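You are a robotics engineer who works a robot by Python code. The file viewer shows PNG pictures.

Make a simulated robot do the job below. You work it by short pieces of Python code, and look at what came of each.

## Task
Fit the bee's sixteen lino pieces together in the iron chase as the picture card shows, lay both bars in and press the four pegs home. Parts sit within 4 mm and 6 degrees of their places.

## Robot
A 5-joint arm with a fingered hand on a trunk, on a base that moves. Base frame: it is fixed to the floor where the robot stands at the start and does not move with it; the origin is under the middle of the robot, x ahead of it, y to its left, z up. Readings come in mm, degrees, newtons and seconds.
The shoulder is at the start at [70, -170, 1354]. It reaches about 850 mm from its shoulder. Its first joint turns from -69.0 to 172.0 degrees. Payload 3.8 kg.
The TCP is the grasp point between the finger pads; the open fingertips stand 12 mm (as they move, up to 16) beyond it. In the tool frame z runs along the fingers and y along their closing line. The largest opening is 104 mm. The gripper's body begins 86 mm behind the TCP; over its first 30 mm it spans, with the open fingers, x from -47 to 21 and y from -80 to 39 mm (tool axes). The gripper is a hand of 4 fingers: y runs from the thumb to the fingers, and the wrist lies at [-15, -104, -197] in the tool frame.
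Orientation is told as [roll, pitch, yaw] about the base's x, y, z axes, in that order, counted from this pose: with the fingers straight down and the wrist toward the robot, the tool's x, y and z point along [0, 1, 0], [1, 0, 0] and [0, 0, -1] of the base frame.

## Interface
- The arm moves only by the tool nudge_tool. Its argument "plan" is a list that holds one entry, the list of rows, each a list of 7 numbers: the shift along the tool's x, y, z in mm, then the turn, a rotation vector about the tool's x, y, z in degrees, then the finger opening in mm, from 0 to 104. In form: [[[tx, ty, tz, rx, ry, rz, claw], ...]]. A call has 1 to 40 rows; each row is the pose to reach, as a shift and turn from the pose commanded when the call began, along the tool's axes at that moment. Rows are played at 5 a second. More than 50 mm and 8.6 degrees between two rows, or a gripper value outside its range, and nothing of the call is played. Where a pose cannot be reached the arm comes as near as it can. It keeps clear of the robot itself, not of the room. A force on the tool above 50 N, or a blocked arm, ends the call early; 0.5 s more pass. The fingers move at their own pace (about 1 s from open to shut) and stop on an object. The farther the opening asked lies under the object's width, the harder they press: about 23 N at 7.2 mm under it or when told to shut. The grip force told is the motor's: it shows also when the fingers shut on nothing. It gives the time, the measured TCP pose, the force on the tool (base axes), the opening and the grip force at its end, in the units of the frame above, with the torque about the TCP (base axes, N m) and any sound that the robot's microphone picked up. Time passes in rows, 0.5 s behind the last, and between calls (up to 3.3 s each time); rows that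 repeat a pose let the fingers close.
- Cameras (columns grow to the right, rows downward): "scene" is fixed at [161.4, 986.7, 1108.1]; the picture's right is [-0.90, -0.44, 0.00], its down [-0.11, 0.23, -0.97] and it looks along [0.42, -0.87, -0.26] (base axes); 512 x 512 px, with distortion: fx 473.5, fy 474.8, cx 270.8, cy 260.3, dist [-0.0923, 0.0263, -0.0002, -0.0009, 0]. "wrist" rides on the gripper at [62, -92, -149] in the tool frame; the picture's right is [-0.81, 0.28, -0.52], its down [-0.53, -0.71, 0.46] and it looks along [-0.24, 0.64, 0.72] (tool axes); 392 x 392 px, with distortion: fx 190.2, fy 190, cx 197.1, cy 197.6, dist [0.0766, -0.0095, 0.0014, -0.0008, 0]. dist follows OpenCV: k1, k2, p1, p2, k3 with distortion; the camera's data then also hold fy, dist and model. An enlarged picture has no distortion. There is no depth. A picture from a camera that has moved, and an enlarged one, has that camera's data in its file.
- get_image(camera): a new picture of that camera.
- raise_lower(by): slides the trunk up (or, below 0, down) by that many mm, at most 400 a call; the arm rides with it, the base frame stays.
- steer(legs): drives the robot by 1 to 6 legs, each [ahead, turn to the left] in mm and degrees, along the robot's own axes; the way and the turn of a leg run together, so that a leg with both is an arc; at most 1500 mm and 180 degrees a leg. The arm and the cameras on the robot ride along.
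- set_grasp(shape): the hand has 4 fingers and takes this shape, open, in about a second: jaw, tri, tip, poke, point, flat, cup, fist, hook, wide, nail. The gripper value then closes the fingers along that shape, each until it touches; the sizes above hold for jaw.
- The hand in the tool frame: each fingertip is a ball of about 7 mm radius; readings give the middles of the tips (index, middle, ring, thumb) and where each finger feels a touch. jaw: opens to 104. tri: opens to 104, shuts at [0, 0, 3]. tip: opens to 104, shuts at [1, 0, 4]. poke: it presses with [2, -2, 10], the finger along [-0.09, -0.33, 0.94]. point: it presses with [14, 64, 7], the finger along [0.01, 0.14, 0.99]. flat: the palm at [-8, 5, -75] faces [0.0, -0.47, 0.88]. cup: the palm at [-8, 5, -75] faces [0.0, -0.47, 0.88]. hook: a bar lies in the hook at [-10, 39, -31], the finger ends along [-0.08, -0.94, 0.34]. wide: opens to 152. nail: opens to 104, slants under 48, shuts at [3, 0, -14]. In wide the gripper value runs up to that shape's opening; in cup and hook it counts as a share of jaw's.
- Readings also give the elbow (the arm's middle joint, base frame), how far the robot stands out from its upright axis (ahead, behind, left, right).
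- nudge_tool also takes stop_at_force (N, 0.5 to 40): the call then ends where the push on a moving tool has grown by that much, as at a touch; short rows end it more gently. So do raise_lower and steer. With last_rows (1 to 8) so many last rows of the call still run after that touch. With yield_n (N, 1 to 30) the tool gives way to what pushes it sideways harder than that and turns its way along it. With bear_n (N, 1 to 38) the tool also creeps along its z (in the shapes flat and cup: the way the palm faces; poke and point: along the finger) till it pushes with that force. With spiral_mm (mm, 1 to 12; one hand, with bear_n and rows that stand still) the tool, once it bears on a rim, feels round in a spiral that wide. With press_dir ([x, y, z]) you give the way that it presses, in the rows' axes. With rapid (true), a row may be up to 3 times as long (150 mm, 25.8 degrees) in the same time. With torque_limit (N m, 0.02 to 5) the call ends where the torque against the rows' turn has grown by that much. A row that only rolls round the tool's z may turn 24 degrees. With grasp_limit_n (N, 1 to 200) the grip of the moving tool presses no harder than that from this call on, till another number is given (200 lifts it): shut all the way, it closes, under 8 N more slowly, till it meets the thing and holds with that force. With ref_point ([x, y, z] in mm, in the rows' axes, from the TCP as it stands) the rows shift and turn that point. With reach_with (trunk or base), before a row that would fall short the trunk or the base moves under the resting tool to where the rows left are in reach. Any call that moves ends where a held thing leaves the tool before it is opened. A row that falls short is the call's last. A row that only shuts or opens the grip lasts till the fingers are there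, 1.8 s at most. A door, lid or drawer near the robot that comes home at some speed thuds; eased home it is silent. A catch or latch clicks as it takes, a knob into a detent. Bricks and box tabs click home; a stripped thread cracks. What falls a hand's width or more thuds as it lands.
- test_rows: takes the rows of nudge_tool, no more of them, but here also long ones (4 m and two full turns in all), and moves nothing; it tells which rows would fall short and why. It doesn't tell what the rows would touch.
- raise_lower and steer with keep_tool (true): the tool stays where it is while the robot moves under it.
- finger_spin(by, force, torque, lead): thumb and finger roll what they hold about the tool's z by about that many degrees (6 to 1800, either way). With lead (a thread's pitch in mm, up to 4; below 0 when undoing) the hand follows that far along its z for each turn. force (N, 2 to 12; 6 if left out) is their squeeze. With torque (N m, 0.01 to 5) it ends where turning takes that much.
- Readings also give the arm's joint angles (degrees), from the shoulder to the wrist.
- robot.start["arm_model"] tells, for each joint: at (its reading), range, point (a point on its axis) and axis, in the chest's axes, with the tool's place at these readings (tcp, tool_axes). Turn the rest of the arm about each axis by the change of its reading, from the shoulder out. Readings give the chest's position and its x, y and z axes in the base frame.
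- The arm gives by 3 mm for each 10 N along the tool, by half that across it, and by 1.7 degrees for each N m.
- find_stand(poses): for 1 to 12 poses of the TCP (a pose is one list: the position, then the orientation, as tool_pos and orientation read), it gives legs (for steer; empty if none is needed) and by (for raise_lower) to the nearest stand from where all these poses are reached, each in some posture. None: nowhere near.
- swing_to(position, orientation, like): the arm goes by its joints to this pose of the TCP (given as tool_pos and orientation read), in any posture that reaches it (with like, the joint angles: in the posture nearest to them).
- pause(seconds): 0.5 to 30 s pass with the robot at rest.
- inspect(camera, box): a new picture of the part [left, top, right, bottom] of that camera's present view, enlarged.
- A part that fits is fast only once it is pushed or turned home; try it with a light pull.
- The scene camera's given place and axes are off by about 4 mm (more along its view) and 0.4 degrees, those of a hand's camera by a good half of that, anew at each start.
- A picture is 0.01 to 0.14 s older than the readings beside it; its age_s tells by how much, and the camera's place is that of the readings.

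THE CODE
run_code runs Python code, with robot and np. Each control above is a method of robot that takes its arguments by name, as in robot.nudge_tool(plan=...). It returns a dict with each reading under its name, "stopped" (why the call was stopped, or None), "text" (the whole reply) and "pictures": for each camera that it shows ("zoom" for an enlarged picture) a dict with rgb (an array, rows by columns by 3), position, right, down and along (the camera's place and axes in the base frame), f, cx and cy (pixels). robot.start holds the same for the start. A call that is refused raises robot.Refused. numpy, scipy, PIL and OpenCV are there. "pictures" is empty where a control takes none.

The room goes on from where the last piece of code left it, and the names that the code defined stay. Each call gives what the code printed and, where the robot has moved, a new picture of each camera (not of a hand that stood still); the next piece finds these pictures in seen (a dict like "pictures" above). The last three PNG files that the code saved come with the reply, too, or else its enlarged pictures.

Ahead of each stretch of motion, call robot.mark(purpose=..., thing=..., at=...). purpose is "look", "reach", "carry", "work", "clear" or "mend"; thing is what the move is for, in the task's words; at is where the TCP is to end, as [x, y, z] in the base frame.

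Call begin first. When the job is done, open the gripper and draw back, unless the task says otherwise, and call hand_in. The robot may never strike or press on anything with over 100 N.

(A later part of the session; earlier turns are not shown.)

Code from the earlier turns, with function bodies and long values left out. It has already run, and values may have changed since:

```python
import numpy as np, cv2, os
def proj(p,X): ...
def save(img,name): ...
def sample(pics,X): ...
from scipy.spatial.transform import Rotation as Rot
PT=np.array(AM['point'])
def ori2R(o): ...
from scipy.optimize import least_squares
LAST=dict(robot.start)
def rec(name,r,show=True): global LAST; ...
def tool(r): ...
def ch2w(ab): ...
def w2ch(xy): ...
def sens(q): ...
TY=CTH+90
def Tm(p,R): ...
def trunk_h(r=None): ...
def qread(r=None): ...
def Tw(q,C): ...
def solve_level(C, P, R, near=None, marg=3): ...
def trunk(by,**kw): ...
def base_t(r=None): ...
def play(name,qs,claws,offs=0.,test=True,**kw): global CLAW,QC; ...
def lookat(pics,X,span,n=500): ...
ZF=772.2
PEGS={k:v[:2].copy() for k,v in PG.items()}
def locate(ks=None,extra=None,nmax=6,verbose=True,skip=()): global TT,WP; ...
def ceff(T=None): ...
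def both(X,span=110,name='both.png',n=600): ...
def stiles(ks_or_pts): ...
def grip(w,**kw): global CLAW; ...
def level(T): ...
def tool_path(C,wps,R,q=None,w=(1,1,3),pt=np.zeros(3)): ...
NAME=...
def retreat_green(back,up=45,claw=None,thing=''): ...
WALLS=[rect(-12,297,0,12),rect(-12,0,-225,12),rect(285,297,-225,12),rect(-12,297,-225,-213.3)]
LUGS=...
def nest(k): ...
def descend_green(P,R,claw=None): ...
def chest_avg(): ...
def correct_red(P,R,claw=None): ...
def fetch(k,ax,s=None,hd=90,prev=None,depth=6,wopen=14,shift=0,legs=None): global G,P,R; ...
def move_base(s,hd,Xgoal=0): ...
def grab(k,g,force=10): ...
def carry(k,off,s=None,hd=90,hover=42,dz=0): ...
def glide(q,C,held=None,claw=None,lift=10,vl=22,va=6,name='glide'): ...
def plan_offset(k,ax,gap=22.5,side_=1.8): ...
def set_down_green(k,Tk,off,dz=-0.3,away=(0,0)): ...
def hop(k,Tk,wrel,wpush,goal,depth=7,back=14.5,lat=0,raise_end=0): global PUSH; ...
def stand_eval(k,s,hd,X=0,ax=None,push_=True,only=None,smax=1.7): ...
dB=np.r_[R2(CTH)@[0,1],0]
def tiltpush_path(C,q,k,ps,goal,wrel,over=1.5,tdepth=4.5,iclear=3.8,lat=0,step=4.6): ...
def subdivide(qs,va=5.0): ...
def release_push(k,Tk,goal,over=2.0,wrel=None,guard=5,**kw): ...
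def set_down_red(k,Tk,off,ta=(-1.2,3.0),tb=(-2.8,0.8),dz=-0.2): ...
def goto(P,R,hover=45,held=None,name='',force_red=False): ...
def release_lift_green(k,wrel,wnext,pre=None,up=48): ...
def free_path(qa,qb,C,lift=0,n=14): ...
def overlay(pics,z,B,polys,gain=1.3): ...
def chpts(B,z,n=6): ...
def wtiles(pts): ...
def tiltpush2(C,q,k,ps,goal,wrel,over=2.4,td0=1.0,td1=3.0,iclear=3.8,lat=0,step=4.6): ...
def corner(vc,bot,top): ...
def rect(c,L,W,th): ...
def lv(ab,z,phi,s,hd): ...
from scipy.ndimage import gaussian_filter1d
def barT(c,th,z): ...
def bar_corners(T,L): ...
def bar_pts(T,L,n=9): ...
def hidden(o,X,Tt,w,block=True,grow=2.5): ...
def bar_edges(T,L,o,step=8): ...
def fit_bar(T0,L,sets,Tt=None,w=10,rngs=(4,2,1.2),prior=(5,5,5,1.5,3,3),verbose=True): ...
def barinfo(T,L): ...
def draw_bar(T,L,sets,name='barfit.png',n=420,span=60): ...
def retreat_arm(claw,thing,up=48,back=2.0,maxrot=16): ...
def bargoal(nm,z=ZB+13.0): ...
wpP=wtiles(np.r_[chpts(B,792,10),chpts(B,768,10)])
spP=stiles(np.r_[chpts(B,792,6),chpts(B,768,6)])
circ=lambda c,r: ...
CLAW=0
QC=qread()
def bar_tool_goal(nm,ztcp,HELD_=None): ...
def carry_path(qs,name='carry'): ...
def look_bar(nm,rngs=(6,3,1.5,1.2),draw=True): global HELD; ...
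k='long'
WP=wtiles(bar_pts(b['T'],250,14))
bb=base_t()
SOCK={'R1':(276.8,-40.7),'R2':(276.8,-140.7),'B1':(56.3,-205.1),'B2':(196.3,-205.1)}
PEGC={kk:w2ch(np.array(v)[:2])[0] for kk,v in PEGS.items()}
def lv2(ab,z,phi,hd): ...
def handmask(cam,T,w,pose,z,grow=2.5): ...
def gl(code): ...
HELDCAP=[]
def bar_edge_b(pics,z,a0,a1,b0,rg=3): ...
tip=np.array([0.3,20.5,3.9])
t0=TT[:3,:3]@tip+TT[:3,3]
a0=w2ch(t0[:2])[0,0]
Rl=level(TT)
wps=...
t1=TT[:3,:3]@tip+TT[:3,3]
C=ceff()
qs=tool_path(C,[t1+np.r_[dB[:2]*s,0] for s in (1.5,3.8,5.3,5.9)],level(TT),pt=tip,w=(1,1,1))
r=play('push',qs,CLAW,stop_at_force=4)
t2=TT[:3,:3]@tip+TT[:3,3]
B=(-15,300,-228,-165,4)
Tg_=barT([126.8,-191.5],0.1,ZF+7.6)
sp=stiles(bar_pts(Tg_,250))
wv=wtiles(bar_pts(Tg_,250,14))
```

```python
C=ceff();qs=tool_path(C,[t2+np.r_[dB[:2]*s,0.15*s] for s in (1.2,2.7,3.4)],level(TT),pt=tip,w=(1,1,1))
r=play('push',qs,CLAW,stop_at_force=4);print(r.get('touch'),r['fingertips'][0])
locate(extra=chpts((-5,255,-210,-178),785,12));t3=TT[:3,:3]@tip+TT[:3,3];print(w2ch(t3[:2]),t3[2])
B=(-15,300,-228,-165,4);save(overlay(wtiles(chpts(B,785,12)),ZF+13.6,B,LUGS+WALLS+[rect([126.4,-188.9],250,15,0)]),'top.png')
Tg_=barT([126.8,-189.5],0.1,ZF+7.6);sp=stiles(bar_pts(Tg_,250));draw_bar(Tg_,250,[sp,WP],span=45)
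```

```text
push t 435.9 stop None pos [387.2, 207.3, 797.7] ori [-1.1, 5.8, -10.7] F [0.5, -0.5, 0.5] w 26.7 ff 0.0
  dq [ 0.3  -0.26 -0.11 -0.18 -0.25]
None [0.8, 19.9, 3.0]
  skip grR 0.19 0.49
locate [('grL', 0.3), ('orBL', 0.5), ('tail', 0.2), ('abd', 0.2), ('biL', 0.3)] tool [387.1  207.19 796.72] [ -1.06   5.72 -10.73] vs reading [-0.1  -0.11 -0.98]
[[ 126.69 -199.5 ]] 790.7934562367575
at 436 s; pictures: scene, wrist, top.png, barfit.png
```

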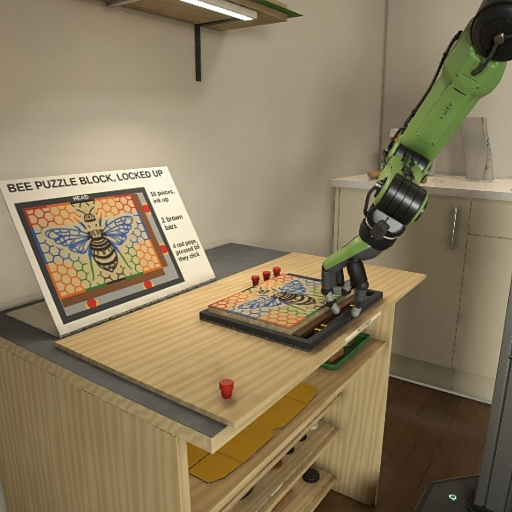

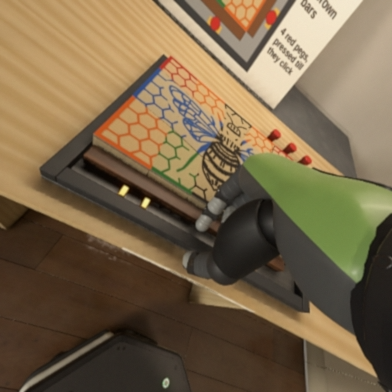

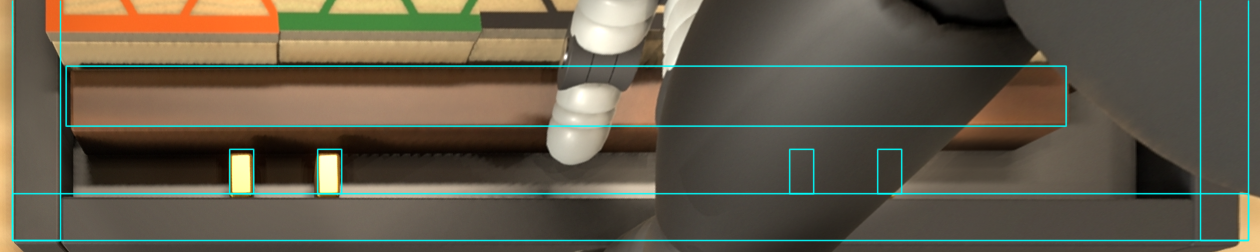

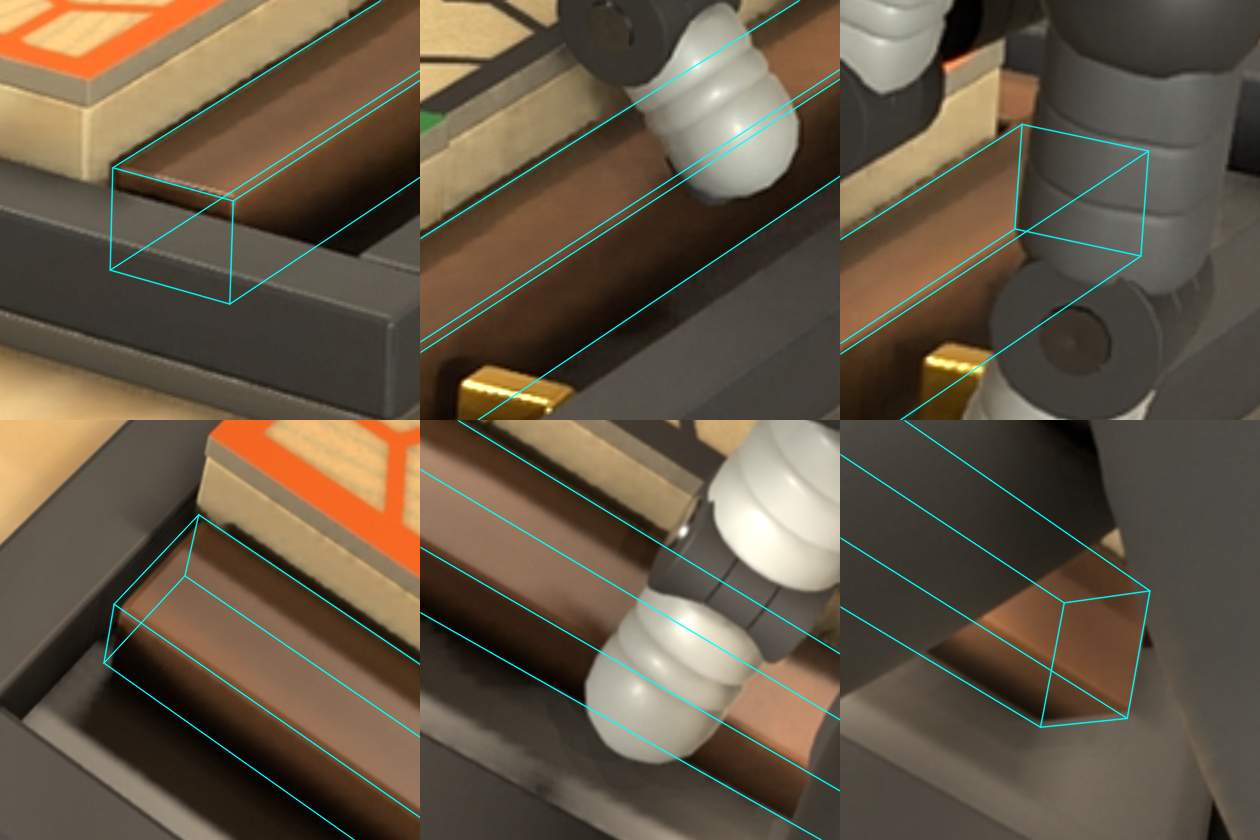

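```python
from scipy.spatial import ConvexHull
from matplotlib.path import Path as MPath
PROF=[[(0,8.5),(1,9.5),(8,9.5)],[(8,7.5),(15,7.5),(22,5.8)]]
def peg_hulls(T,o):
    v=T[:3,3]-T[:3,2]*10-o;d=np.linalg.norm(v);v/=d;e1=np.cross(v,T[:3,2]);e1/=np.linalg.norm(e1);e2=np.cross(v,e1);th=np.linspace(0,2*np.pi,48,endpoint=False);H=[]
    for pr in PROF:
        p=np.concatenate([np.c_[r_*np.cos(th),r_*np.sin(th),np.full(48,-d_)] for d_,r_ in pr]);X=p@T[:3,:3].T+T[:3,3]-o
        uv=np.c_[X@e1,X@e2]/(X@v)[:,None]*d;i=ConvexHull(uv).vertices;H.append((p[i],uv[i]))
    return H,e1,e2
def peg_sil(T,o,step=1.3):
    H,e1,e2=peg_hulls(T,o);out=[]
    for m,(p,uv) in enumerate(H):
        other=MPath(H[1-m][1]);n=len(p)
        for i in range(n):
            j=(i+1)%n;d=uv[j]-uv[i];l=np.linalg.norm(d)
            if l<.3: continue
            nn=np.array([d[1],-d[0]])/l
            for t in (np.arange(max(1,int(l/step)))+.5)/max(1,int(l/step)):
                u=uv[i]+d*t
                if other.contains_point(u) or other.contains_point(u+nn*1.2): continue
                out.append((p[i]+(p[j]-p[i])*t,nn[0]*e1+nn[1]*e2))
    return np.array([o_[0] for o_ in out]),np.array([o_[1] for o_ in out])
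def fit_peg(T0,sets,rngs=(3,1.5,1),prior=(4,4,4,6,6),verbose=True):
    mk=lambda x:T0@Tm(x[:3],Rot.from_rotvec([x[3],x[4],0],degrees=True).as_matrix());x=np.zeros(5)
    for rg in rngs:
        T=mk(x);obs=[]
        for si,pics in enumerate(sets):
            o=np.array(pics[0]['position']);p,n=peg_sil(T,o);X=p@T[:3,:3].T+T[:3,3];s=np.arange(-rg-1,rg+1.01,.1)
            im=sample(pics,(X[:,None]+n[:,None]*s[None,:,None]).reshape(-1,3)).reshape(len(X),len(s),3).astype(float)
            red=(im[...,0]>2.0*im[...,1])&(im[...,0]>35)&(im[...,1]<1.45*im[...,2]+6)
            g=np.linalg.norm(gaussian_filter1d(im,2,axis=1,order=1),axis=2)
            for m in range(len(X)):
                if (im[m].sum(1)<1).any(): continue
                idx=np.arange(10,len(s)-10);ok=red[m,idx-7]&~red[m,idx+7]
                if not ok.any(): continue
                gg=g[m,idx]*ok;i=idx[gg.argmax()]
                if g[m,i]>1.0 and g[m,i]>=g[m,i-1] and g[m,i]>=g[m,i+1]: obs.append((p[m],n[m],n[m]@X[m]+s[i],si))
        if len(obs)<6: print('  few edges');return T0
        P_=np.array([o_[0] for o_ in obs]);N_=np.array([o_[1] for o_ in obs]);D_=np.array([o_[2] for o_ in obs])
        def f(x):
            T=mk(x);return np.r_[(((P_@T[:3,:3].T+T[:3,3])*N_).sum(1)-D_)/.25,x/np.array(prior)*1.5]
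        best=None
        for sh in ([0,0,0],[1,0,0],[-1,0,0],[0,1,0],[0,-1,0],[0,0,1],[0,0,-1]):
            s_=least_squares(f,x+np.r_[sh,0,0]*rg*.4,loss='cauchy',f_scale=1.2)
            if best is None or s_.cost<best.cost-1e-3: best=s_
        x=best.x
    T=mk(x);res=best.fun[:len(obs)]*.25;S=np.array([o_[3] for o_ in obs])
    if verbose: print('  peg',peginfo(T),[(int((S==si).sum()),int((np.abs(res[S==si])<.35).sum())) for si in range(len(sets))])
    return T
def peginfo(T):
    tip=T[:3,3]-T[:3,2]*22;return 'top %s z %.1f tip %s tilt %.1f'%(w2ch(T[:2,3])[0].round(1),T[2,3],w2ch(tip[:2])[0].round(1),np.degrees(np.arccos(min(1,T[2,2]))))
def peg_pts(T,m=16): return T[:3,3]+np.array([[x,y,z] for x in(-m,m) for y in(-m,m) for z in (6,-26)])
def draw_peg(T,sets,name='peg.png',span=60,n=560):
    row=[]
    for pics in sets:
        vc=lookat(pics,T[:3,3]-T[:3,2]*8,span,n);im=np.clip(vc['rgb']*1.3,0,255).astype(np.uint8).copy();p,_=peg_sil(T,np.array(pics[0]['position']))
        for u in proj(vc,p@T[:3,:3].T+T[:3,3]): cv2.circle(im,tuple(np.round(u*16).astype(int)),16,(0,255,255),-1,cv2.LINE_AA,4)
        row.append(im)
    save(np.concatenate(row,1),name)
PT={kk:Tm(np.r_[np.array(v)[:2],790.2],np.eye(3)) for kk,v in PEGS.items()}
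sp=stiles(peg_pts(PT['peg4']));T4=fit_peg(PT['peg4'],[sp],prior=(4,4,.02,.02,.02));draw_peg(T4,[sp],span=40)
for kk in ('peg1','peg2','peg3'):
    _=fit_peg(PT[kk],[spP,wpP],prior=(4,4,4,.02,.02));PT[kk]=_
bb=base_t();print(bb,trunk_h())
for phi in (45,48,50,52,54,56,58): print('peg4',phi,lv2(PEGC['peg4'],791,phi,bb[2]))
for phi in (70,75,80,85,90,95,100): print('B1',phi,lv2(SOCK['B1'],795,phi,bb[2]))
```

```text
Traceback (most recent call last):
  File "code158", line 2, in <module>
    from matplotlib.path import Path as MPath
ModuleNotFoundError: No module named 'matplotlib'
at 436 s; pictures: none, as the robot has not moved
```

```python
from scipy.spatial import ConvexHull
PROF=[[(0,8.5),(1,9.5),(8,9.5)],[(8,7.5),(15,7.5),(22,5.8)]]
def peg_hulls(T,o):
    v=T[:3,3]-T[:3,2]*10-o;d=np.linalg.norm(v);v/=d;e1=np.cross(v,T[:3,2]);e1/=np.linalg.norm(e1);e2=np.cross(v,e1);th=np.linspace(0,2*np.pi,48,endpoint=False);H=[]
    for pr in PROF:
        p=np.concatenate([np.c_[r_*np.cos(th),r_*np.sin(th),np.full(48,-d_)] for d_,r_ in pr]);X=p@T[:3,:3].T+T[:3,3]-o
        uv=np.c_[X@e1,X@e2]/(X@v)[:,None]*d;i=ConvexHull(uv).vertices;H.append((p[i],uv[i]))
    return H,e1,e2
def peg_sil(T,o,step=1.3):
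    H,e1,e2=peg_hulls(T,o);out=[]
    for m,(p,uv) in enumerate(H):
        oth=H[1-m][1].astype(np.float32);ins=lambda u:cv2.pointPolygonTest(oth,(float(u[0]),float(u[1])),False)>=0;n=len(p)
        for i in range(n):
            j=(i+1)%n;d=uv[j]-uv[i];l=np.linalg.norm(d)
            if l<.3: continue
            nn=np.array([d[1],-d[0]])/l
            for t in (np.arange(max(1,int(l/step)))+.5)/max(1,int(l/step)):
                u=uv[i]+d*t
                if ins(u) or ins(u+nn*1.2): continue
                out.append((p[i]+(p[j]-p[i])*t,nn[0]*e1+nn[1]*e2))
    return np.array([o_[0] for o_ in out]),np.array([o_[1] for o_ in out])
def fit_peg(T0,sets,rngs=(3,1.5,1),prior=(4,4,4,6,6),verbose=True):
    mk=lambda x:T0@Tm(x[:3],Rot.from_rotvec([x[3],x[4],0],degrees=True).as_matrix());x=np.zeros(5)
    for rg in rngs:
        T=mk(x);obs=[]
        for si,pics in enumerate(sets):
            o=np.array(pics[0]['position']);p,n=peg_sil(T,o);X=p@T[:3,:3].T+T[:3,3];s=np.arange(-rg-1,rg+1.01,.1)
            im=sample(pics,(X[:,None]+n[:,None]*s[None,:,None]).reshape(-1,3)).reshape(len(X),len(s),3).astype(float)
            red=(im[...,0]>2.0*im[...,1])&(im[...,0]>35)&(im[...,1]<1.6*im[...,2]+8)
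            g=np.linalg.norm(gaussian_filter1d(im,2,axis=1,order=1),axis=2)
            for m in range(len(X)):
                if (im[m].sum(1)<1).any(): continue
                idx=np.arange(10,len(s)-10);ok=red[m,idx-7]&~red[m,idx+7]
                if not ok.any(): continue
                gg=g[m,idx]*ok;i=idx[gg.argmax()]
                if g[m,i]>1.0 and g[m,i]>=g[m,i-1] and g[m,i]>=g[m,i+1]: obs.append((p[m],n[m],n[m]@X[m]+s[i],si))
        if len(obs)<6: print('  few edges');return T0
        P_=np.array([o_[0] for o_ in obs]);N_=np.array([o_[1] for o_ in obs]);D_=np.array([o_[2] for o_ in obs])
        def f(x):
            T=mk(x);return np.r_[(((P_@T[:3,:3].T+T[:3,3])*N_).sum(1)-D_)/.25,x/np.array(prior)*1.5]
        def rho(z):
            r=np.empty((3,len(z)));c=1.44;r[0]=c*np.log1p(z/c);r[1]=1/(1+z/c);r[2]=-r[1]**2/c;r[:,-5:]=np.array([z[-5:],np.ones(5),np.zeros(5)]);return r
        best=None
        for sh in ([0,0,0],[1,0,0],[-1,0,0],[0,1,0],[0,-1,0],[0,0,1],[0,0,-1]):
            s_=least_squares(f,x+np.r_[sh,0,0]*rg*.4,loss=rho)
            if best is None or s_.cost<best.cost-1e-3: best=s_
        x=best.x
    T=mk(x);res=best.fun[:len(obs)]*.25;S=np.array([o_[3] for o_ in obs])
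    if verbose: print('  peg',peginfo(T),[(int((S==si).sum()),int((np.abs(res[S==si])<.35).sum())) for si in range(len(sets))])
    return T
def peginfo(T):
    tip=T[:3,3]-T[:3,2]*22;return 'top %s z %.1f tip %s tilt %.1f'%(w2ch(T[:2,3])[0].round(1),T[2,3],w2ch(tip[:2])[0].round(1),np.degrees(np.arccos(min(1,T[2,2]))))
def peg_pts(T,m=16): return T[:3,3]+np.array([[x,y,z] for x in(-m,m) for y in(-m,m) for z in (6,-26)])
def draw_peg(T,sets,name='peg.png',span=60,n=560):
    row=[]
    for pics in sets:
        vc=lookat(pics,T[:3,3]-T[:3,2]*8,span,n);im=np.clip(vc['rgb']*1.3,0,255).astype(np.uint8).copy();p,_=peg_sil(T,np.array(pics[0]['position']))
        for u in proj(vc,p@T[:3,:3].T+T[:3,3]): cv2.circle(im,tuple(int(v) for v in np.round(u*16)),16,(0,255,255),-1,cv2.LINE_AA,4)
        row.append(im)
    save(np.concatenate(row,1),name)
PT={kk:Tm(np.r_[np.array(v)[:2],790.2],np.eye(3)) for kk,v in PEGS.items()}
sp=stiles(peg_pts(PT['peg4']));T4=fit_peg(PT['peg4'],[sp],prior=(4,4,.02,.02,.02));draw_peg(T4,[sp],span=40)
for kk in ('peg1','peg2','peg3'):
    PT[kk]=fit_peg(PT[kk],[spP,wpP],prior=(4,4,4,.02,.02))
draw_peg(PT['peg2'],[spP,wpP],'p.png',span=40)
bb=base_t();print(bb,trunk_h())
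for phi in (45,48,50,52,54,56,58): print('peg4',phi,lv2(PEGC['peg4'],791,phi,bb[2]))
for phi in (70,75,80,85,90,95,100): print('B1',phi,lv2(SOCK['B1'],795,phi,bb[2]))
```

```text
peg top [-188.2 -200.2] z 790.2 tip [-188.2 -200.2] tilt 0.0 [(79, 79)]
  peg top [213.4  46.9] z 790.8 tip [213.4  46.9] tilt 0.0 [(62, 59), (74, 73)]
  peg top [256.4  46.8] z 790.8 tip [256.4  46.8] tilt 0.0 [(59, 59), (76, 76)]
  peg top [299.4  46.6] z 790.8 tip [299.4  46.6] tilt 0.0 [(62, 57), (79, 79)]
[-16.36  52.53  89.73] 1290.0
peg4 45  1228g
peg4 48  1264g
peg4 50  1288g
peg4 52  1313g
peg4 54  1341g
peg4 56  1370g
peg4 58  1403g
B1 70  1288g
B1 75  1285g
B1 80  1284g
B1 85  1284r
B1 90  1283r
B1 95  1283r
B1 100  1281r
at 436 s; pictures: peg.png, p.png
```

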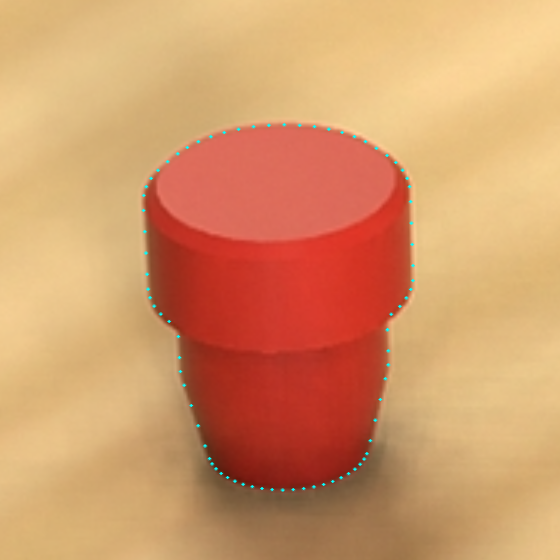

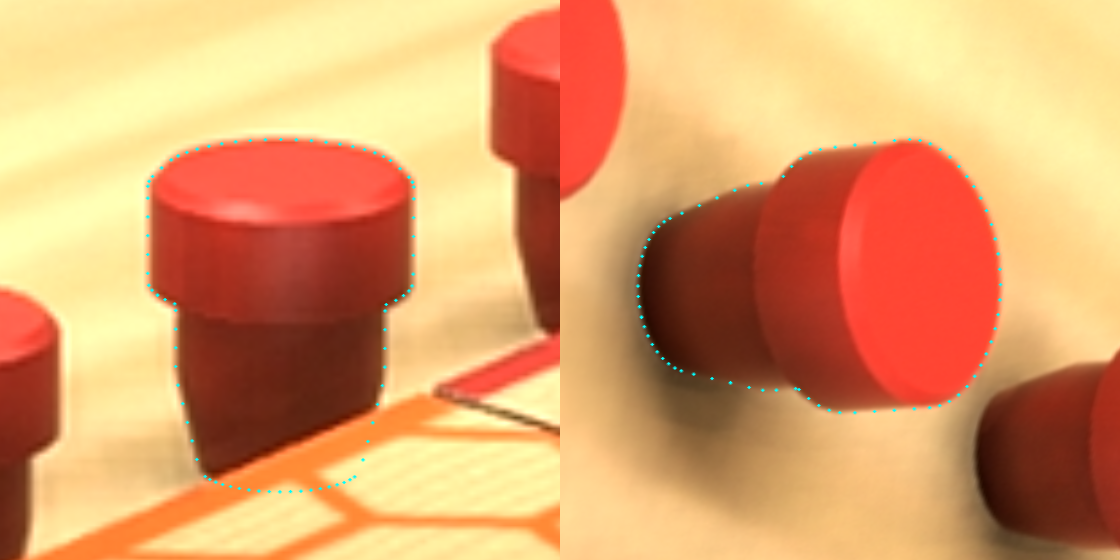

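```python
for kk in PEGS: NAME[kk]='red peg'
retreat_green(-dB[:2]*2.5,42,32,NAME['long'])
k='peg4';PT[k]=T4.copy();PT[k][2,3]=790.5
def peggoal(k,phi): 
    R=ori2R([0,0,TY+phi]);return PT[k][:3,3]+[0,0,1.0]-R[:,0]*0.4+R[:,1]*0.8,R
P,R=peggoal(k,50.2)
robot.mark(purpose='reach',thing=NAME[k],at=[float(v) for v in P])
g=goto(P,R,38,name=k)
locate(extra=peg_pts(PT[k]));sp=stiles(peg_pts(PT[k]));Tp_=fit_peg(PT[k],[sp,WP],prior=(4,4,4,.02,.02));draw_peg(Tp_,[sp,WP]);print('to go',P-TT[:3,3])
```

```text
retreat t 437.3 stop None pos [386.1, 206.8, 838.7] ori [-0.2, 3.0, -10.6] F [-0.1, -0.2, 0.7] w 33.6 ff 0.1
  dq [-0.52  0.3  -0.01  0.43  0.41]
goto peg4 green q [ 10.  24.  84. -66.  41.] trunk 0 sens [  0.77   2.23 -16.76 -18.32  12.51]
swing t 439.6 stop None pos [455.1, 513.8, 858.3] ori [-2.4, -1.8, 41.3] F [0.8, -1.1, 0.3] w 33.7 ff 0.0
  goal [454.76 515.23 859.5 ] [-2.24 -1.86 41.35] dq [ 0.09 -0.03 -0.31  0.16 -0.16]
locate [] tool [454.29 513.71 858.53] [-2.24 -1.88 41.43] vs reading [-0.81 -0.09  0.23]
  peg top [-187.7 -199.9] z 789.8 tip [-187.7 -199.9] tilt 0.0 [(79, 79), (57, 45)]
to go [  0.48   1.51 -67.03]
at 440 s; pictures: scene, wrist, peg.png
```

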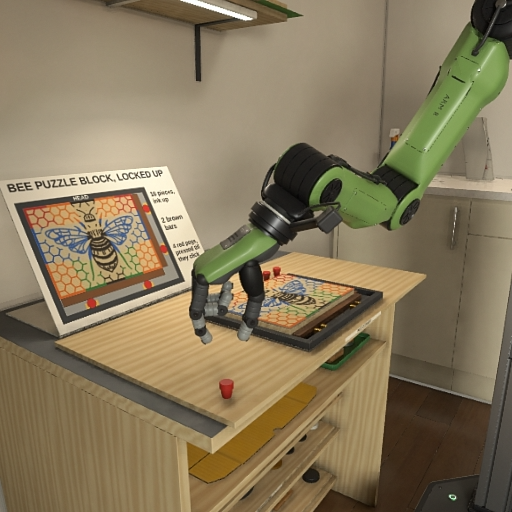

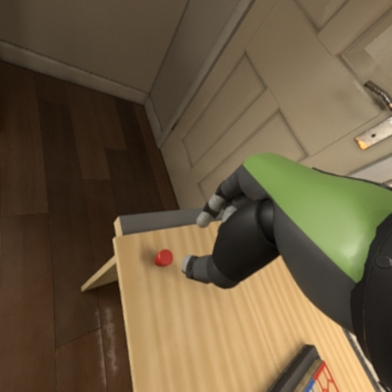

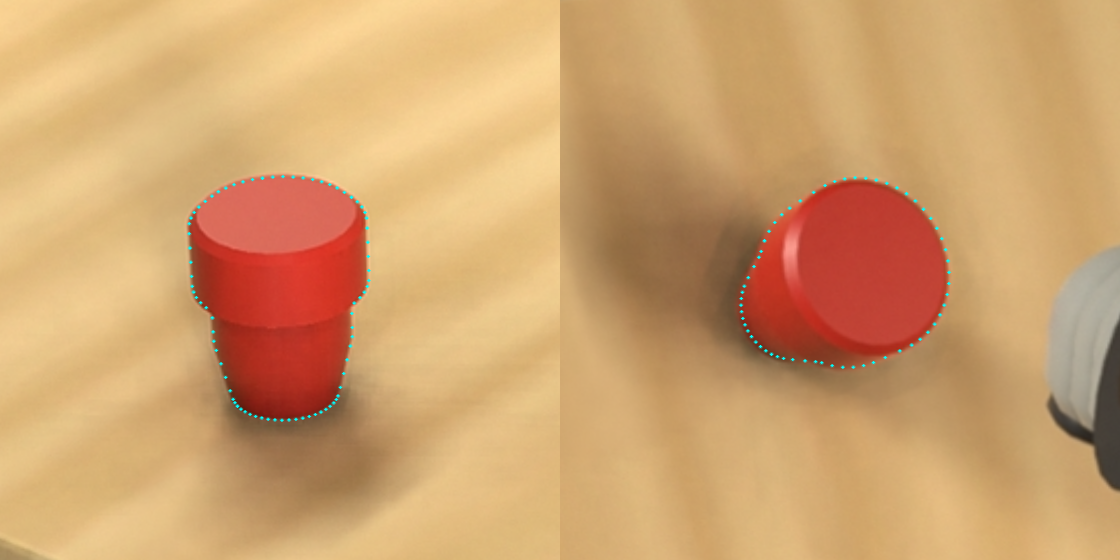

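```python
PT[k]=Tp_;P,R=peggoal(k,50.2);P[2]+=0.3
descend_green(P,R)
def peg_in_hand(T0,free_z=True):
    locate(extra=peg_pts(T0));sp=stiles(peg_pts(T0));T=fit_peg(T0,[sp,WP],prior=(4,4,4,.02,.02));draw_peg(T,[sp,WP],span=70)
    Tw_=fit_peg(T,[WP],prior=(4,4,4,.02,.02),verbose=False)
    print('  in tool',(np.linalg.inv(TT)@T)[:3,3],'wrist only',(np.linalg.inv(TT)@Tw_)[:3,3],'tips',LAST['fingertips'][0],LAST['fingertips'][3]);return T,sp
Tp_,sp=peg_in_hand(PT[k])
```

```text
end tilt [-0.13 -0.12 41.47]
down t 441.4 stop None pos [454.6, 515.2, 793.0] ori [0.0, -0.2, 41.5] F [-0.3, -0.8, 0.0] w 33.7 ff 0.0
  dq [-0.18  0.06  0.29  0.18  0.16]
locate [] tool [454.89 514.11 791.72] [-0.09 -0.14 41.57] vs reading [ 0.29 -1.09 -1.28]
  peg top [-187.  -199.3] z 789.1 tip [-187.  -199.3] tilt 0.0 [(55, 55), (58, 50)]
  in tool [-0.1  -0.46  2.61] wrist only [-0.03 -0.59  2.71] tips [1.3, 23.4, 3.5] [-0.2, -24.3, 3.4]
at 441 s; pictures: scene, wrist, peg.png
```

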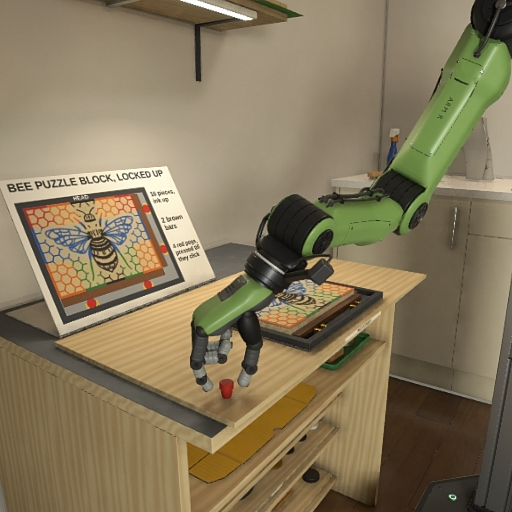

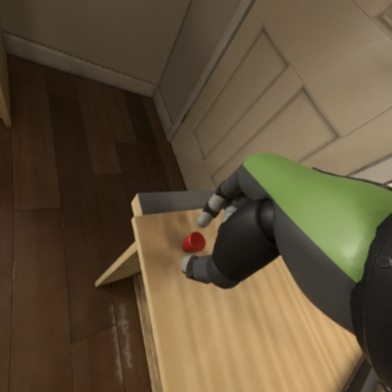

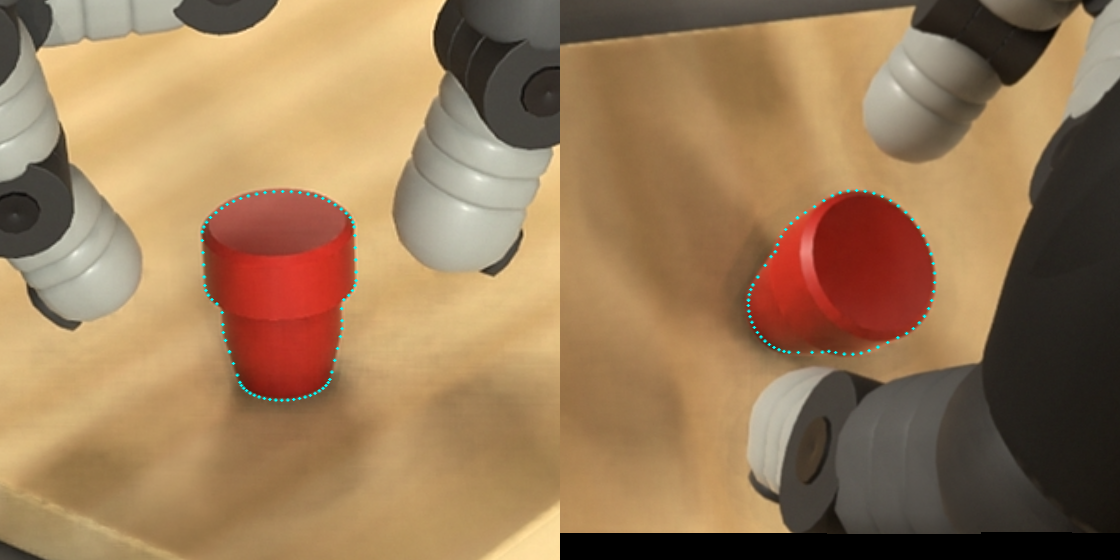

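```python
def pinch(d,force=18,w1=27):
    global CLAW,QC
    d=[float(v) for v in d]
    r=rec('pinch',robot.nudge_tool(plan=[[d+[0,0,0,w1],d+[0,0,0,0],d+[0,0,0,0]]],grasp_limit_n=force));CLAW=0;QC=qread()
    print('  tips',r['fingertips'][0],r['fingertips'][3],r.get('touch'));return r
r=pinch([-0.4,0,1.5])
locate(extra=peg_pts(Tp_));sp=stiles(peg_pts(Tp_));T=fit_peg(Tp_,[sp,WP],prior=(3,3,2,5,5));draw_peg(T,[sp,WP],span=70);HELD=np.linalg.inv(TT)@T;print(HELD.round(2))
```

```text
pinch t 443.5 stop None pos [454.6, 515.1, 790.6] ori [0.0, -0.1, 41.5] F [-0.4, 0.3, -0.9] w 14.9 ff 17.6
  tips [0.9, 12.9, 4.3] [-0.4, -12.6, 2.3] [[1.1, 9.7, 2.7], None, None, [-0.5, -8.1, 2.7]]
locate [] tool [454.89 514.94 790.15] [-0.08 -0.29 41.48] vs reading [ 0.29 -0.16 -0.45]
  peg top [-190.1 -198.3] z 791.3 tip [-189.1 -199.2] tilt 3.5 [(47, 42), (49, 43)]
[[-0.66  0.75 -0.    0.5 ]
 [ 0.75  0.66  0.07  1.92]
 [ 0.05  0.04 -1.   -1.17]
 [ 0.    0.    0.    1.  ]]
at 443 s; pictures: scene, wrist, peg.png
```

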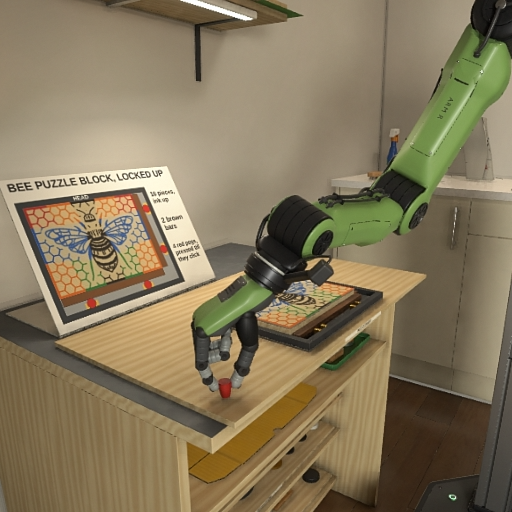

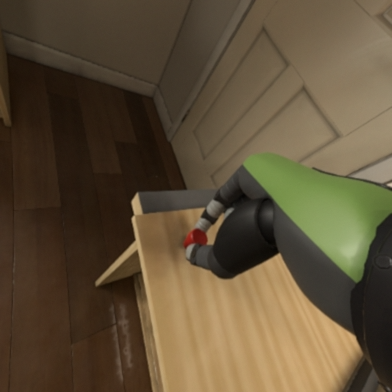

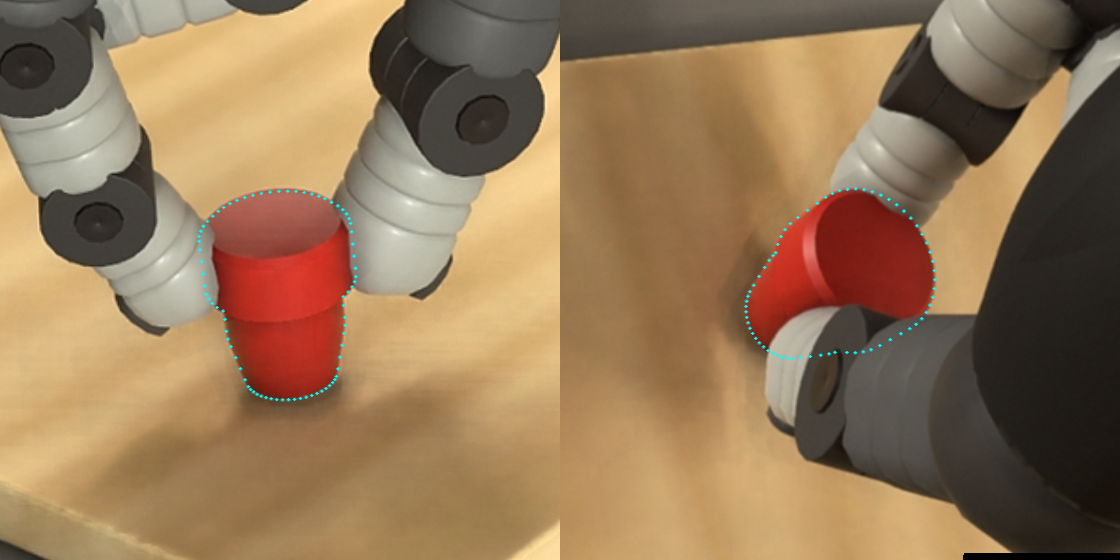

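```python
def sockgoal(sk,phi,ztop=794.5):
    R=ori2R([0,0,TY+phi]);mid=HELD[:3,3]-HELD[:3,2]*15
    return np.r_[ch2w([SOCK[sk]])[0]-(R@mid)[:2],ztop-(R@HELD[:3,3])[2]],R
def look_peg(draw=True,rngs=(3,1.5,1)):
    global HELD,HELDCAP
    HELDCAP=[(HELD[:3,3]-HELD[:3,2]*s,12) for s in (2,10,18)]
    T0=Tm(*tool(LAST))@HELD;locate(extra=peg_pts(T0));sp=stiles(peg_pts(T0));HELDCAP=[]
    T=fit_peg(TT@HELD,[sp,WP],rngs=rngs,prior=(2,2,2,6,6));HELD=np.linalg.inv(TT)@T;print('  in hand',HELD[:3,3].round(1),HELD[:3,2].round(2))
    if draw: draw_peg(T,[sp,WP],span=80)
    return T
sk='B1';Pg,Rg=sockgoal(sk,90)
robot.mark(purpose='carry',thing=NAME[k],at=[float(v) for v in Pg])
hp=peg_pts(HELD,10)[:,:3];hp=np.array([[x,y,z] for x in(-9,9) for y in(-9,9) for z in (0,-22)])@HELD[:3,:3].T+HELD[:3,3]
C=chest_avg();q,dh=solve_level(C,Pg,Rg);print(q,dh,sens(q))
up=max(dh+36,44);trunk(up);C2=C.copy();C2[2,3]+=up
ok=glide(q,C2,hp,lift=4);T=look_peg()
```

```text
[-53.07  68.53 115.49 -25.31  68.32] -6.770925138920316 [ 0.97  0.46  4.62 -0.32 -0.17]
trunk 44.0 t 444.6 stop None pos [455.0, 515.4, 833.7] ori [0.0, -0.1, 41.5] F [-0.1, 0.8, 0.2] w 14.8 ff 17.9
rows 14 lowest [816.0, 820.0, 823.0, 825.0, 827.0, 829.0, 830.0, 830.0, 830.0, 830.0, 829.0, 826.0, 824.0, 822.0] card 333.0 tilt 10.0 elbow X,z max 469.0 1235.0
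  scan [0 0 0 0 0 0 0 0 0]
glide t 447.8 stop None pos [411.7, 270.9, 845.8] ori [0.3, 0.1, 81.1] F [0.1, 0.6, -0.4] w 14.8 ff 17.6
  dq [-0.23  0.07  0.31 -0.19  0.38]
locate [('tail', 0.4), ('grL', 0.2), ('abd', 0.4), ('biL', 0.3), ('thor', 0.3)] tool [409.53 271.47 844.31] [ 0.27  0.2  81.03] vs reading [-2.17  0.57 -1.49]
  peg top [  57.6 -208. ] z 846.1 tip [  59.3 -208.1] tilt 4.3 [(53, 48), (45, 39)]
  in hand [ 0.9  1.6 -1.8] [ 0.    0.07 -1.  ]
at 448 s; pictures: scene, wrist, peg.png
```

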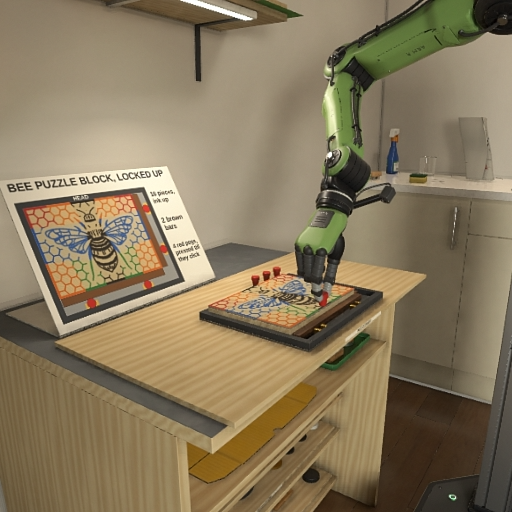

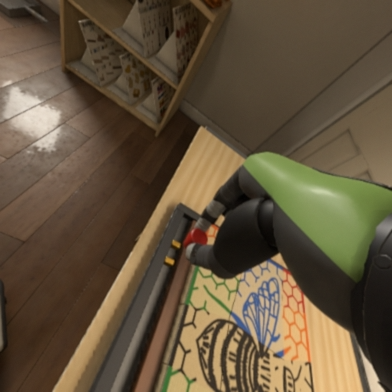

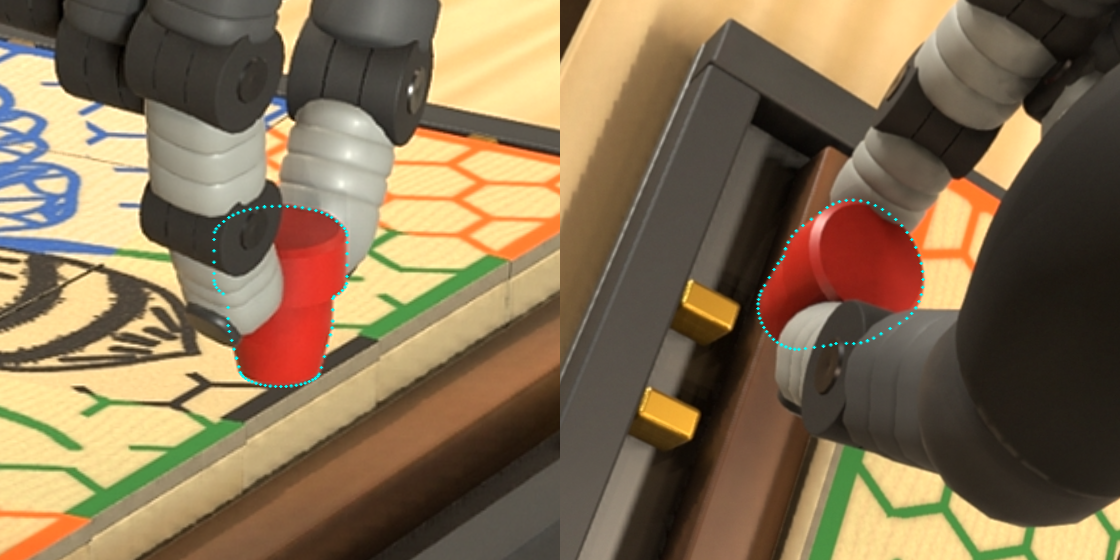

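```python
Pg,Rg=sockgoal(sk,90);correct_red(Pg,Rg)
trunk(810.5-T[2,3]);T=look_peg()
```

```text
trim t 448.5 stop None pos [413.3, 272.5, 844.6] ori [-0.1, -0.2, 81.6] F [0.1, -1.0, -0.1] w 14.8 ff 17.6
  dq [ 0.07 -0.16 -0.15  0.22 -0.4 ]
trunk -35.6 t 449.6 stop None pos [413.6, 273.7, 810.2] ori [-0.1, -0.2, 81.6] F [-0.6, -0.4, -0.4] w 14.8 ff 18.1
locate [('tail', 0.3), ('grL', 0.1), ('abd', 0.1), ('biL', 0.2), ('thor', 0.1)] tool [413.   273.85 809.43] [-0.16 -0.07 81.56] vs reading [-0.6   0.15 -0.77]
  peg top [  54.8 -205.3] z 811.2 tip [  56.3 -205.3] tilt 4.0 [(52, 51), (43, 37)]
  in hand [ 1.3  1.6 -1.8] [-0.    0.07 -1.  ]
at 450 s; pictures: scene, wrist, peg.png
```

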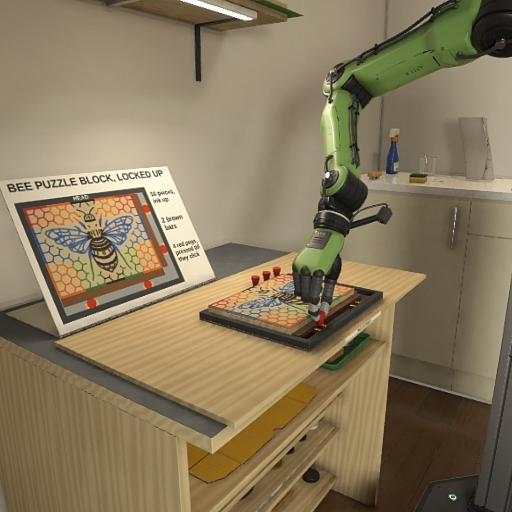

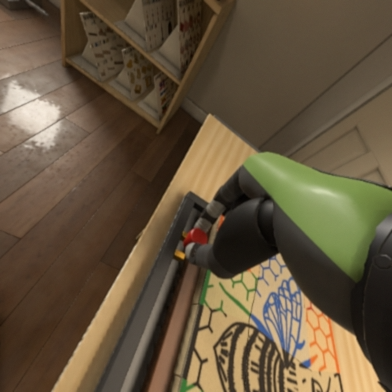

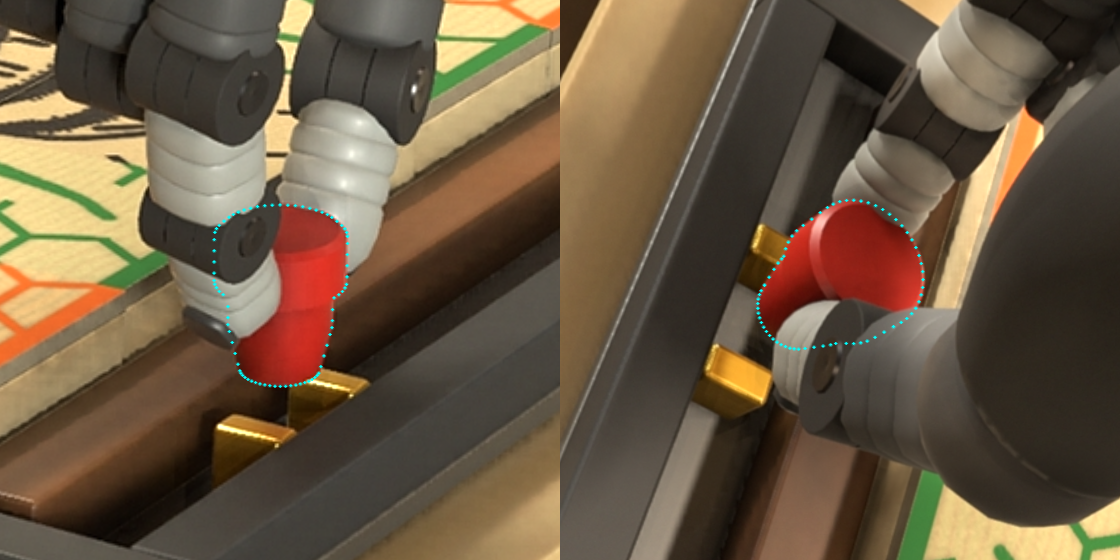

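```python
def say(r):
    keep=[l for l in r['text'].split('\n') if not any(l.startswith(p) for p in ('t:','tool_pos','orientation','shape','joint angles','elbow','joints allow','trunk travel','robot x','stands out','chest'))]
    print('   '+' | '.join(keep))
r=trunk(798.0-T[2,3],stop_at_force=8);say(r);T=look_peg()
```

```text
trunk -13.2 t 451.0 stop None pos [413.2, 273.9, 798.9] ori [-0.1, -0.2, 81.6] F [1.1, 0.1, 5.7] w 14.9 ff 18.0
   wrist_force: [1.1, 0.1, 5.7] | torque: [-0.01, -0.01, -0.01] | gripper_width: 14.9 | finger_force: 18.0 | fingertips: [[0.2, 14.7, 4.0], [-7.7, -3.3, -59.3], [-25.6, -3.9, -64.6], [0.9, -12.8, 1.9]] | touch: [[0.7, 10.4, 3.0], -, -, [1.6, -8.1, 3.6]]
locate [('tail', 0.2), ('abd', 0.4), ('biL', 0.4)] tool [412.69 274.02 797.67] [-0.19 -0.25 81.59] vs reading [-0.51  0.12 -1.23]
  peg top [  54.4 -205.9] z 800.1 tip [  56.7 -204.9] tilt 6.5 [(27, 27), (36, 29)]
  in hand [ 1.5  1.9 -2.4] [ 0.04  0.11 -0.99]
at 451 s; pictures: scene, wrist, peg.png
```

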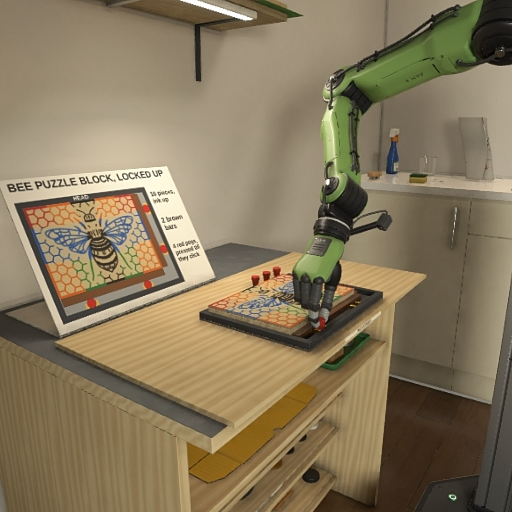

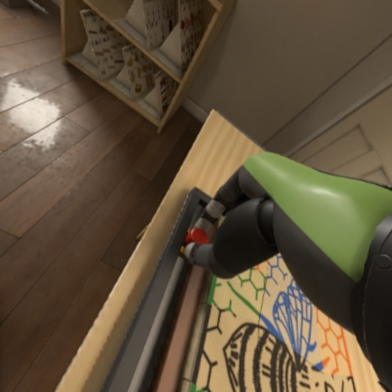

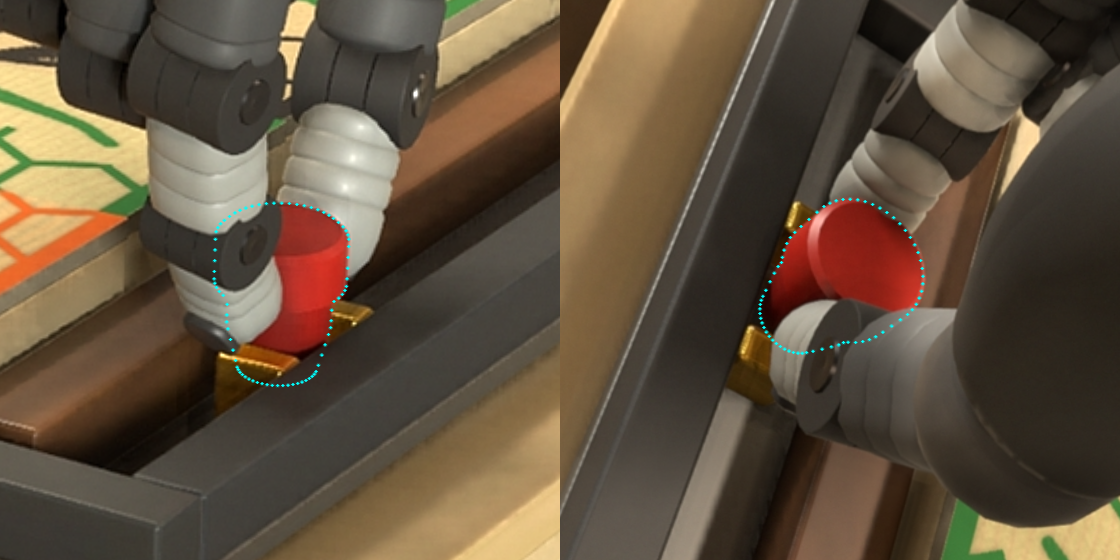

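```python
robot.mark(purpose='work',thing=NAME[k],at=[float(v) for v in np.r_[TT[:2,3],795.5]])
r=grip(25);say(r)
locate(extra=peg_pts(T));sp=stiles(peg_pts(T));T=fit_peg(T,[sp,WP],prior=(2,2,2,6,6));draw_peg(T,[sp,WP],span=80);print((np.linalg.inv(TT)@T)[:3,3])
```

```text
grip t 453.3 stop None pos [413.6, 275.0, 798.1] ori [-0.1, -0.2, 81.6] F [0.3, -0.5, 0.1] w 24.7 ff 0.0
  tips [1.1, 18.9, 4.1] [-0.3, -18.9, 2.7] touch None
   wrist_force: [0.3, -0.5, 0.1] | mean force: [0.1, -0.28, 1.0] | torque: [0.01, 0.03, 0.02] | gripper_width: 24.7 | finger_force: 0.0 | fingertips: [[1.1, 18.9, 4.1], [-8.4, -4.3, -49.2], [-24.7, -6.2, -56.0], [-0.3, -18.9, 2.7]]
locate [('tail', 0.4), ('abd', 0.1), ('biL', 0.5)] tool [412.52 274.51 798.03] [-0.08 -0.12 81.57] vs reading [-1.08 -0.49 -0.07]
  peg top [  54.5 -206. ] z 800.3 tip [  56. -205.] tilt 4.6 [(31, 30), (45, 38)]
[ 1.4   1.31 -2.27]
at 453 s; pictures: scene, wrist, peg.png
```

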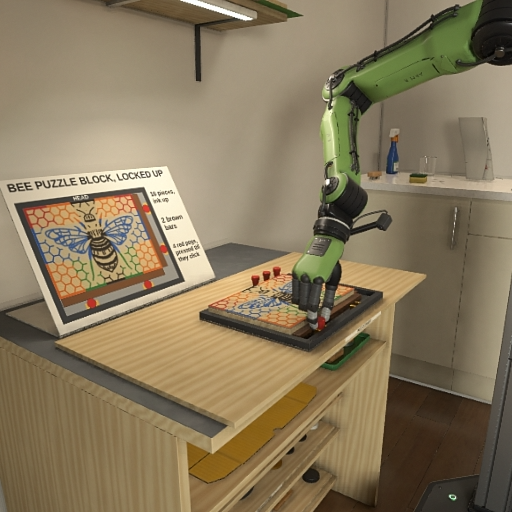

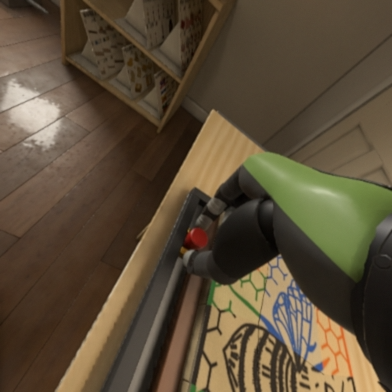

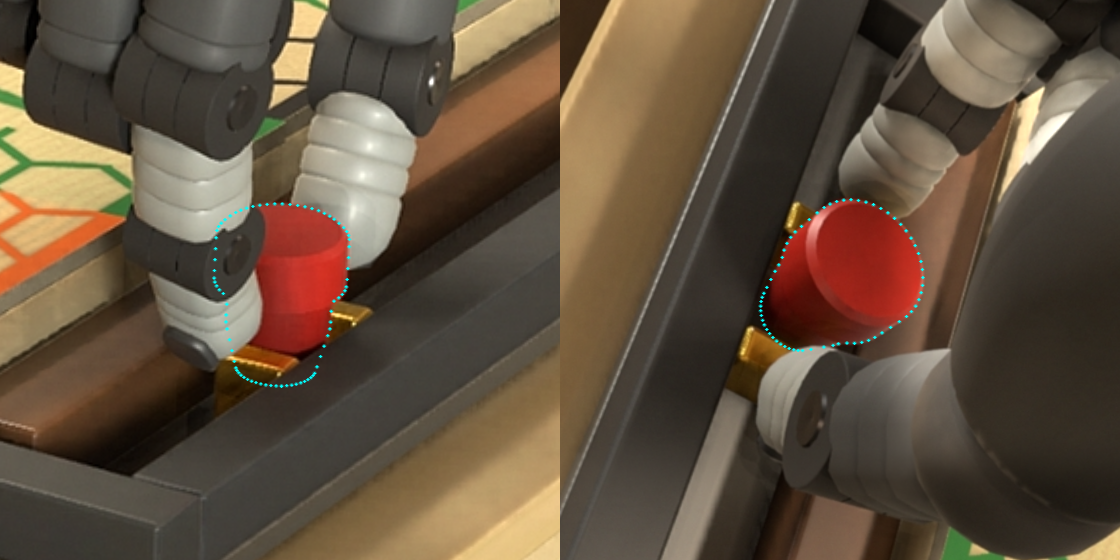

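```python
trunk(3.5);r=grip(0,grasp_limit_n=23);say(r)
locate(extra=peg_pts(T));sp=stiles(peg_pts(T));T=fit_peg(T,[sp,WP],prior=(2,2,2,6,6));HELD=np.linalg.inv(TT)@T;print(HELD[:3,3]);draw_peg(T,[sp,WP],span=80)
```

```text
trunk 3.5 t 453.9 stop None pos [413.1, 275.3, 802.0] ori [-0.2, -0.1, 81.6] F [0.8, 0.1, -0.4] w 24.7 ff 0.1
grip t 455.4 stop None pos [412.8, 274.9, 801.3] ori [-0.1, 0.1, 81.6] F [-0.3, -0.5, -0.2] w 12.3 ff 22.6
  tips [1.4, 11.9, 4.0] [-2.2, -13.3, 2.2] touch [[0.4, 9.3, 3.2], None, None, [-1.2, -9.7, 3.3]]
   wrist_force: [-0.3, -0.5, -0.2] | mean force: [0.09, 0.37, -0.01] | torque: [0.01, 0.0, -0.03] | gripper_width: 12.3 | finger_force: 22.6 | fingertips: [[1.4, 11.9, 4.0], [-7.8, -4.8, -52.7], [-25.1, -5.8, -60.6], [-2.2, -13.3, 2.2]] | touch: [[0.4, 9.3, 3.2], -, -, [-1.2, -9.7, 3.3]]
locate [('tail', 0.2), ('abd', 0.2), ('biL', 0.2), ('thor', 0.1)] tool [412.02 275.22 801.21] [-0.15  0.05 81.51] vs reading [-0.78  0.32 -0.09]
  peg top [  55.5 -205.2] z 800.9 tip [  56.5 -202.7] tilt 7.0 [(27, 24), (33, 29)]
[ 0.03 -0.33  0.34]
at 455 s; pictures: scene, wrist, peg.png
```

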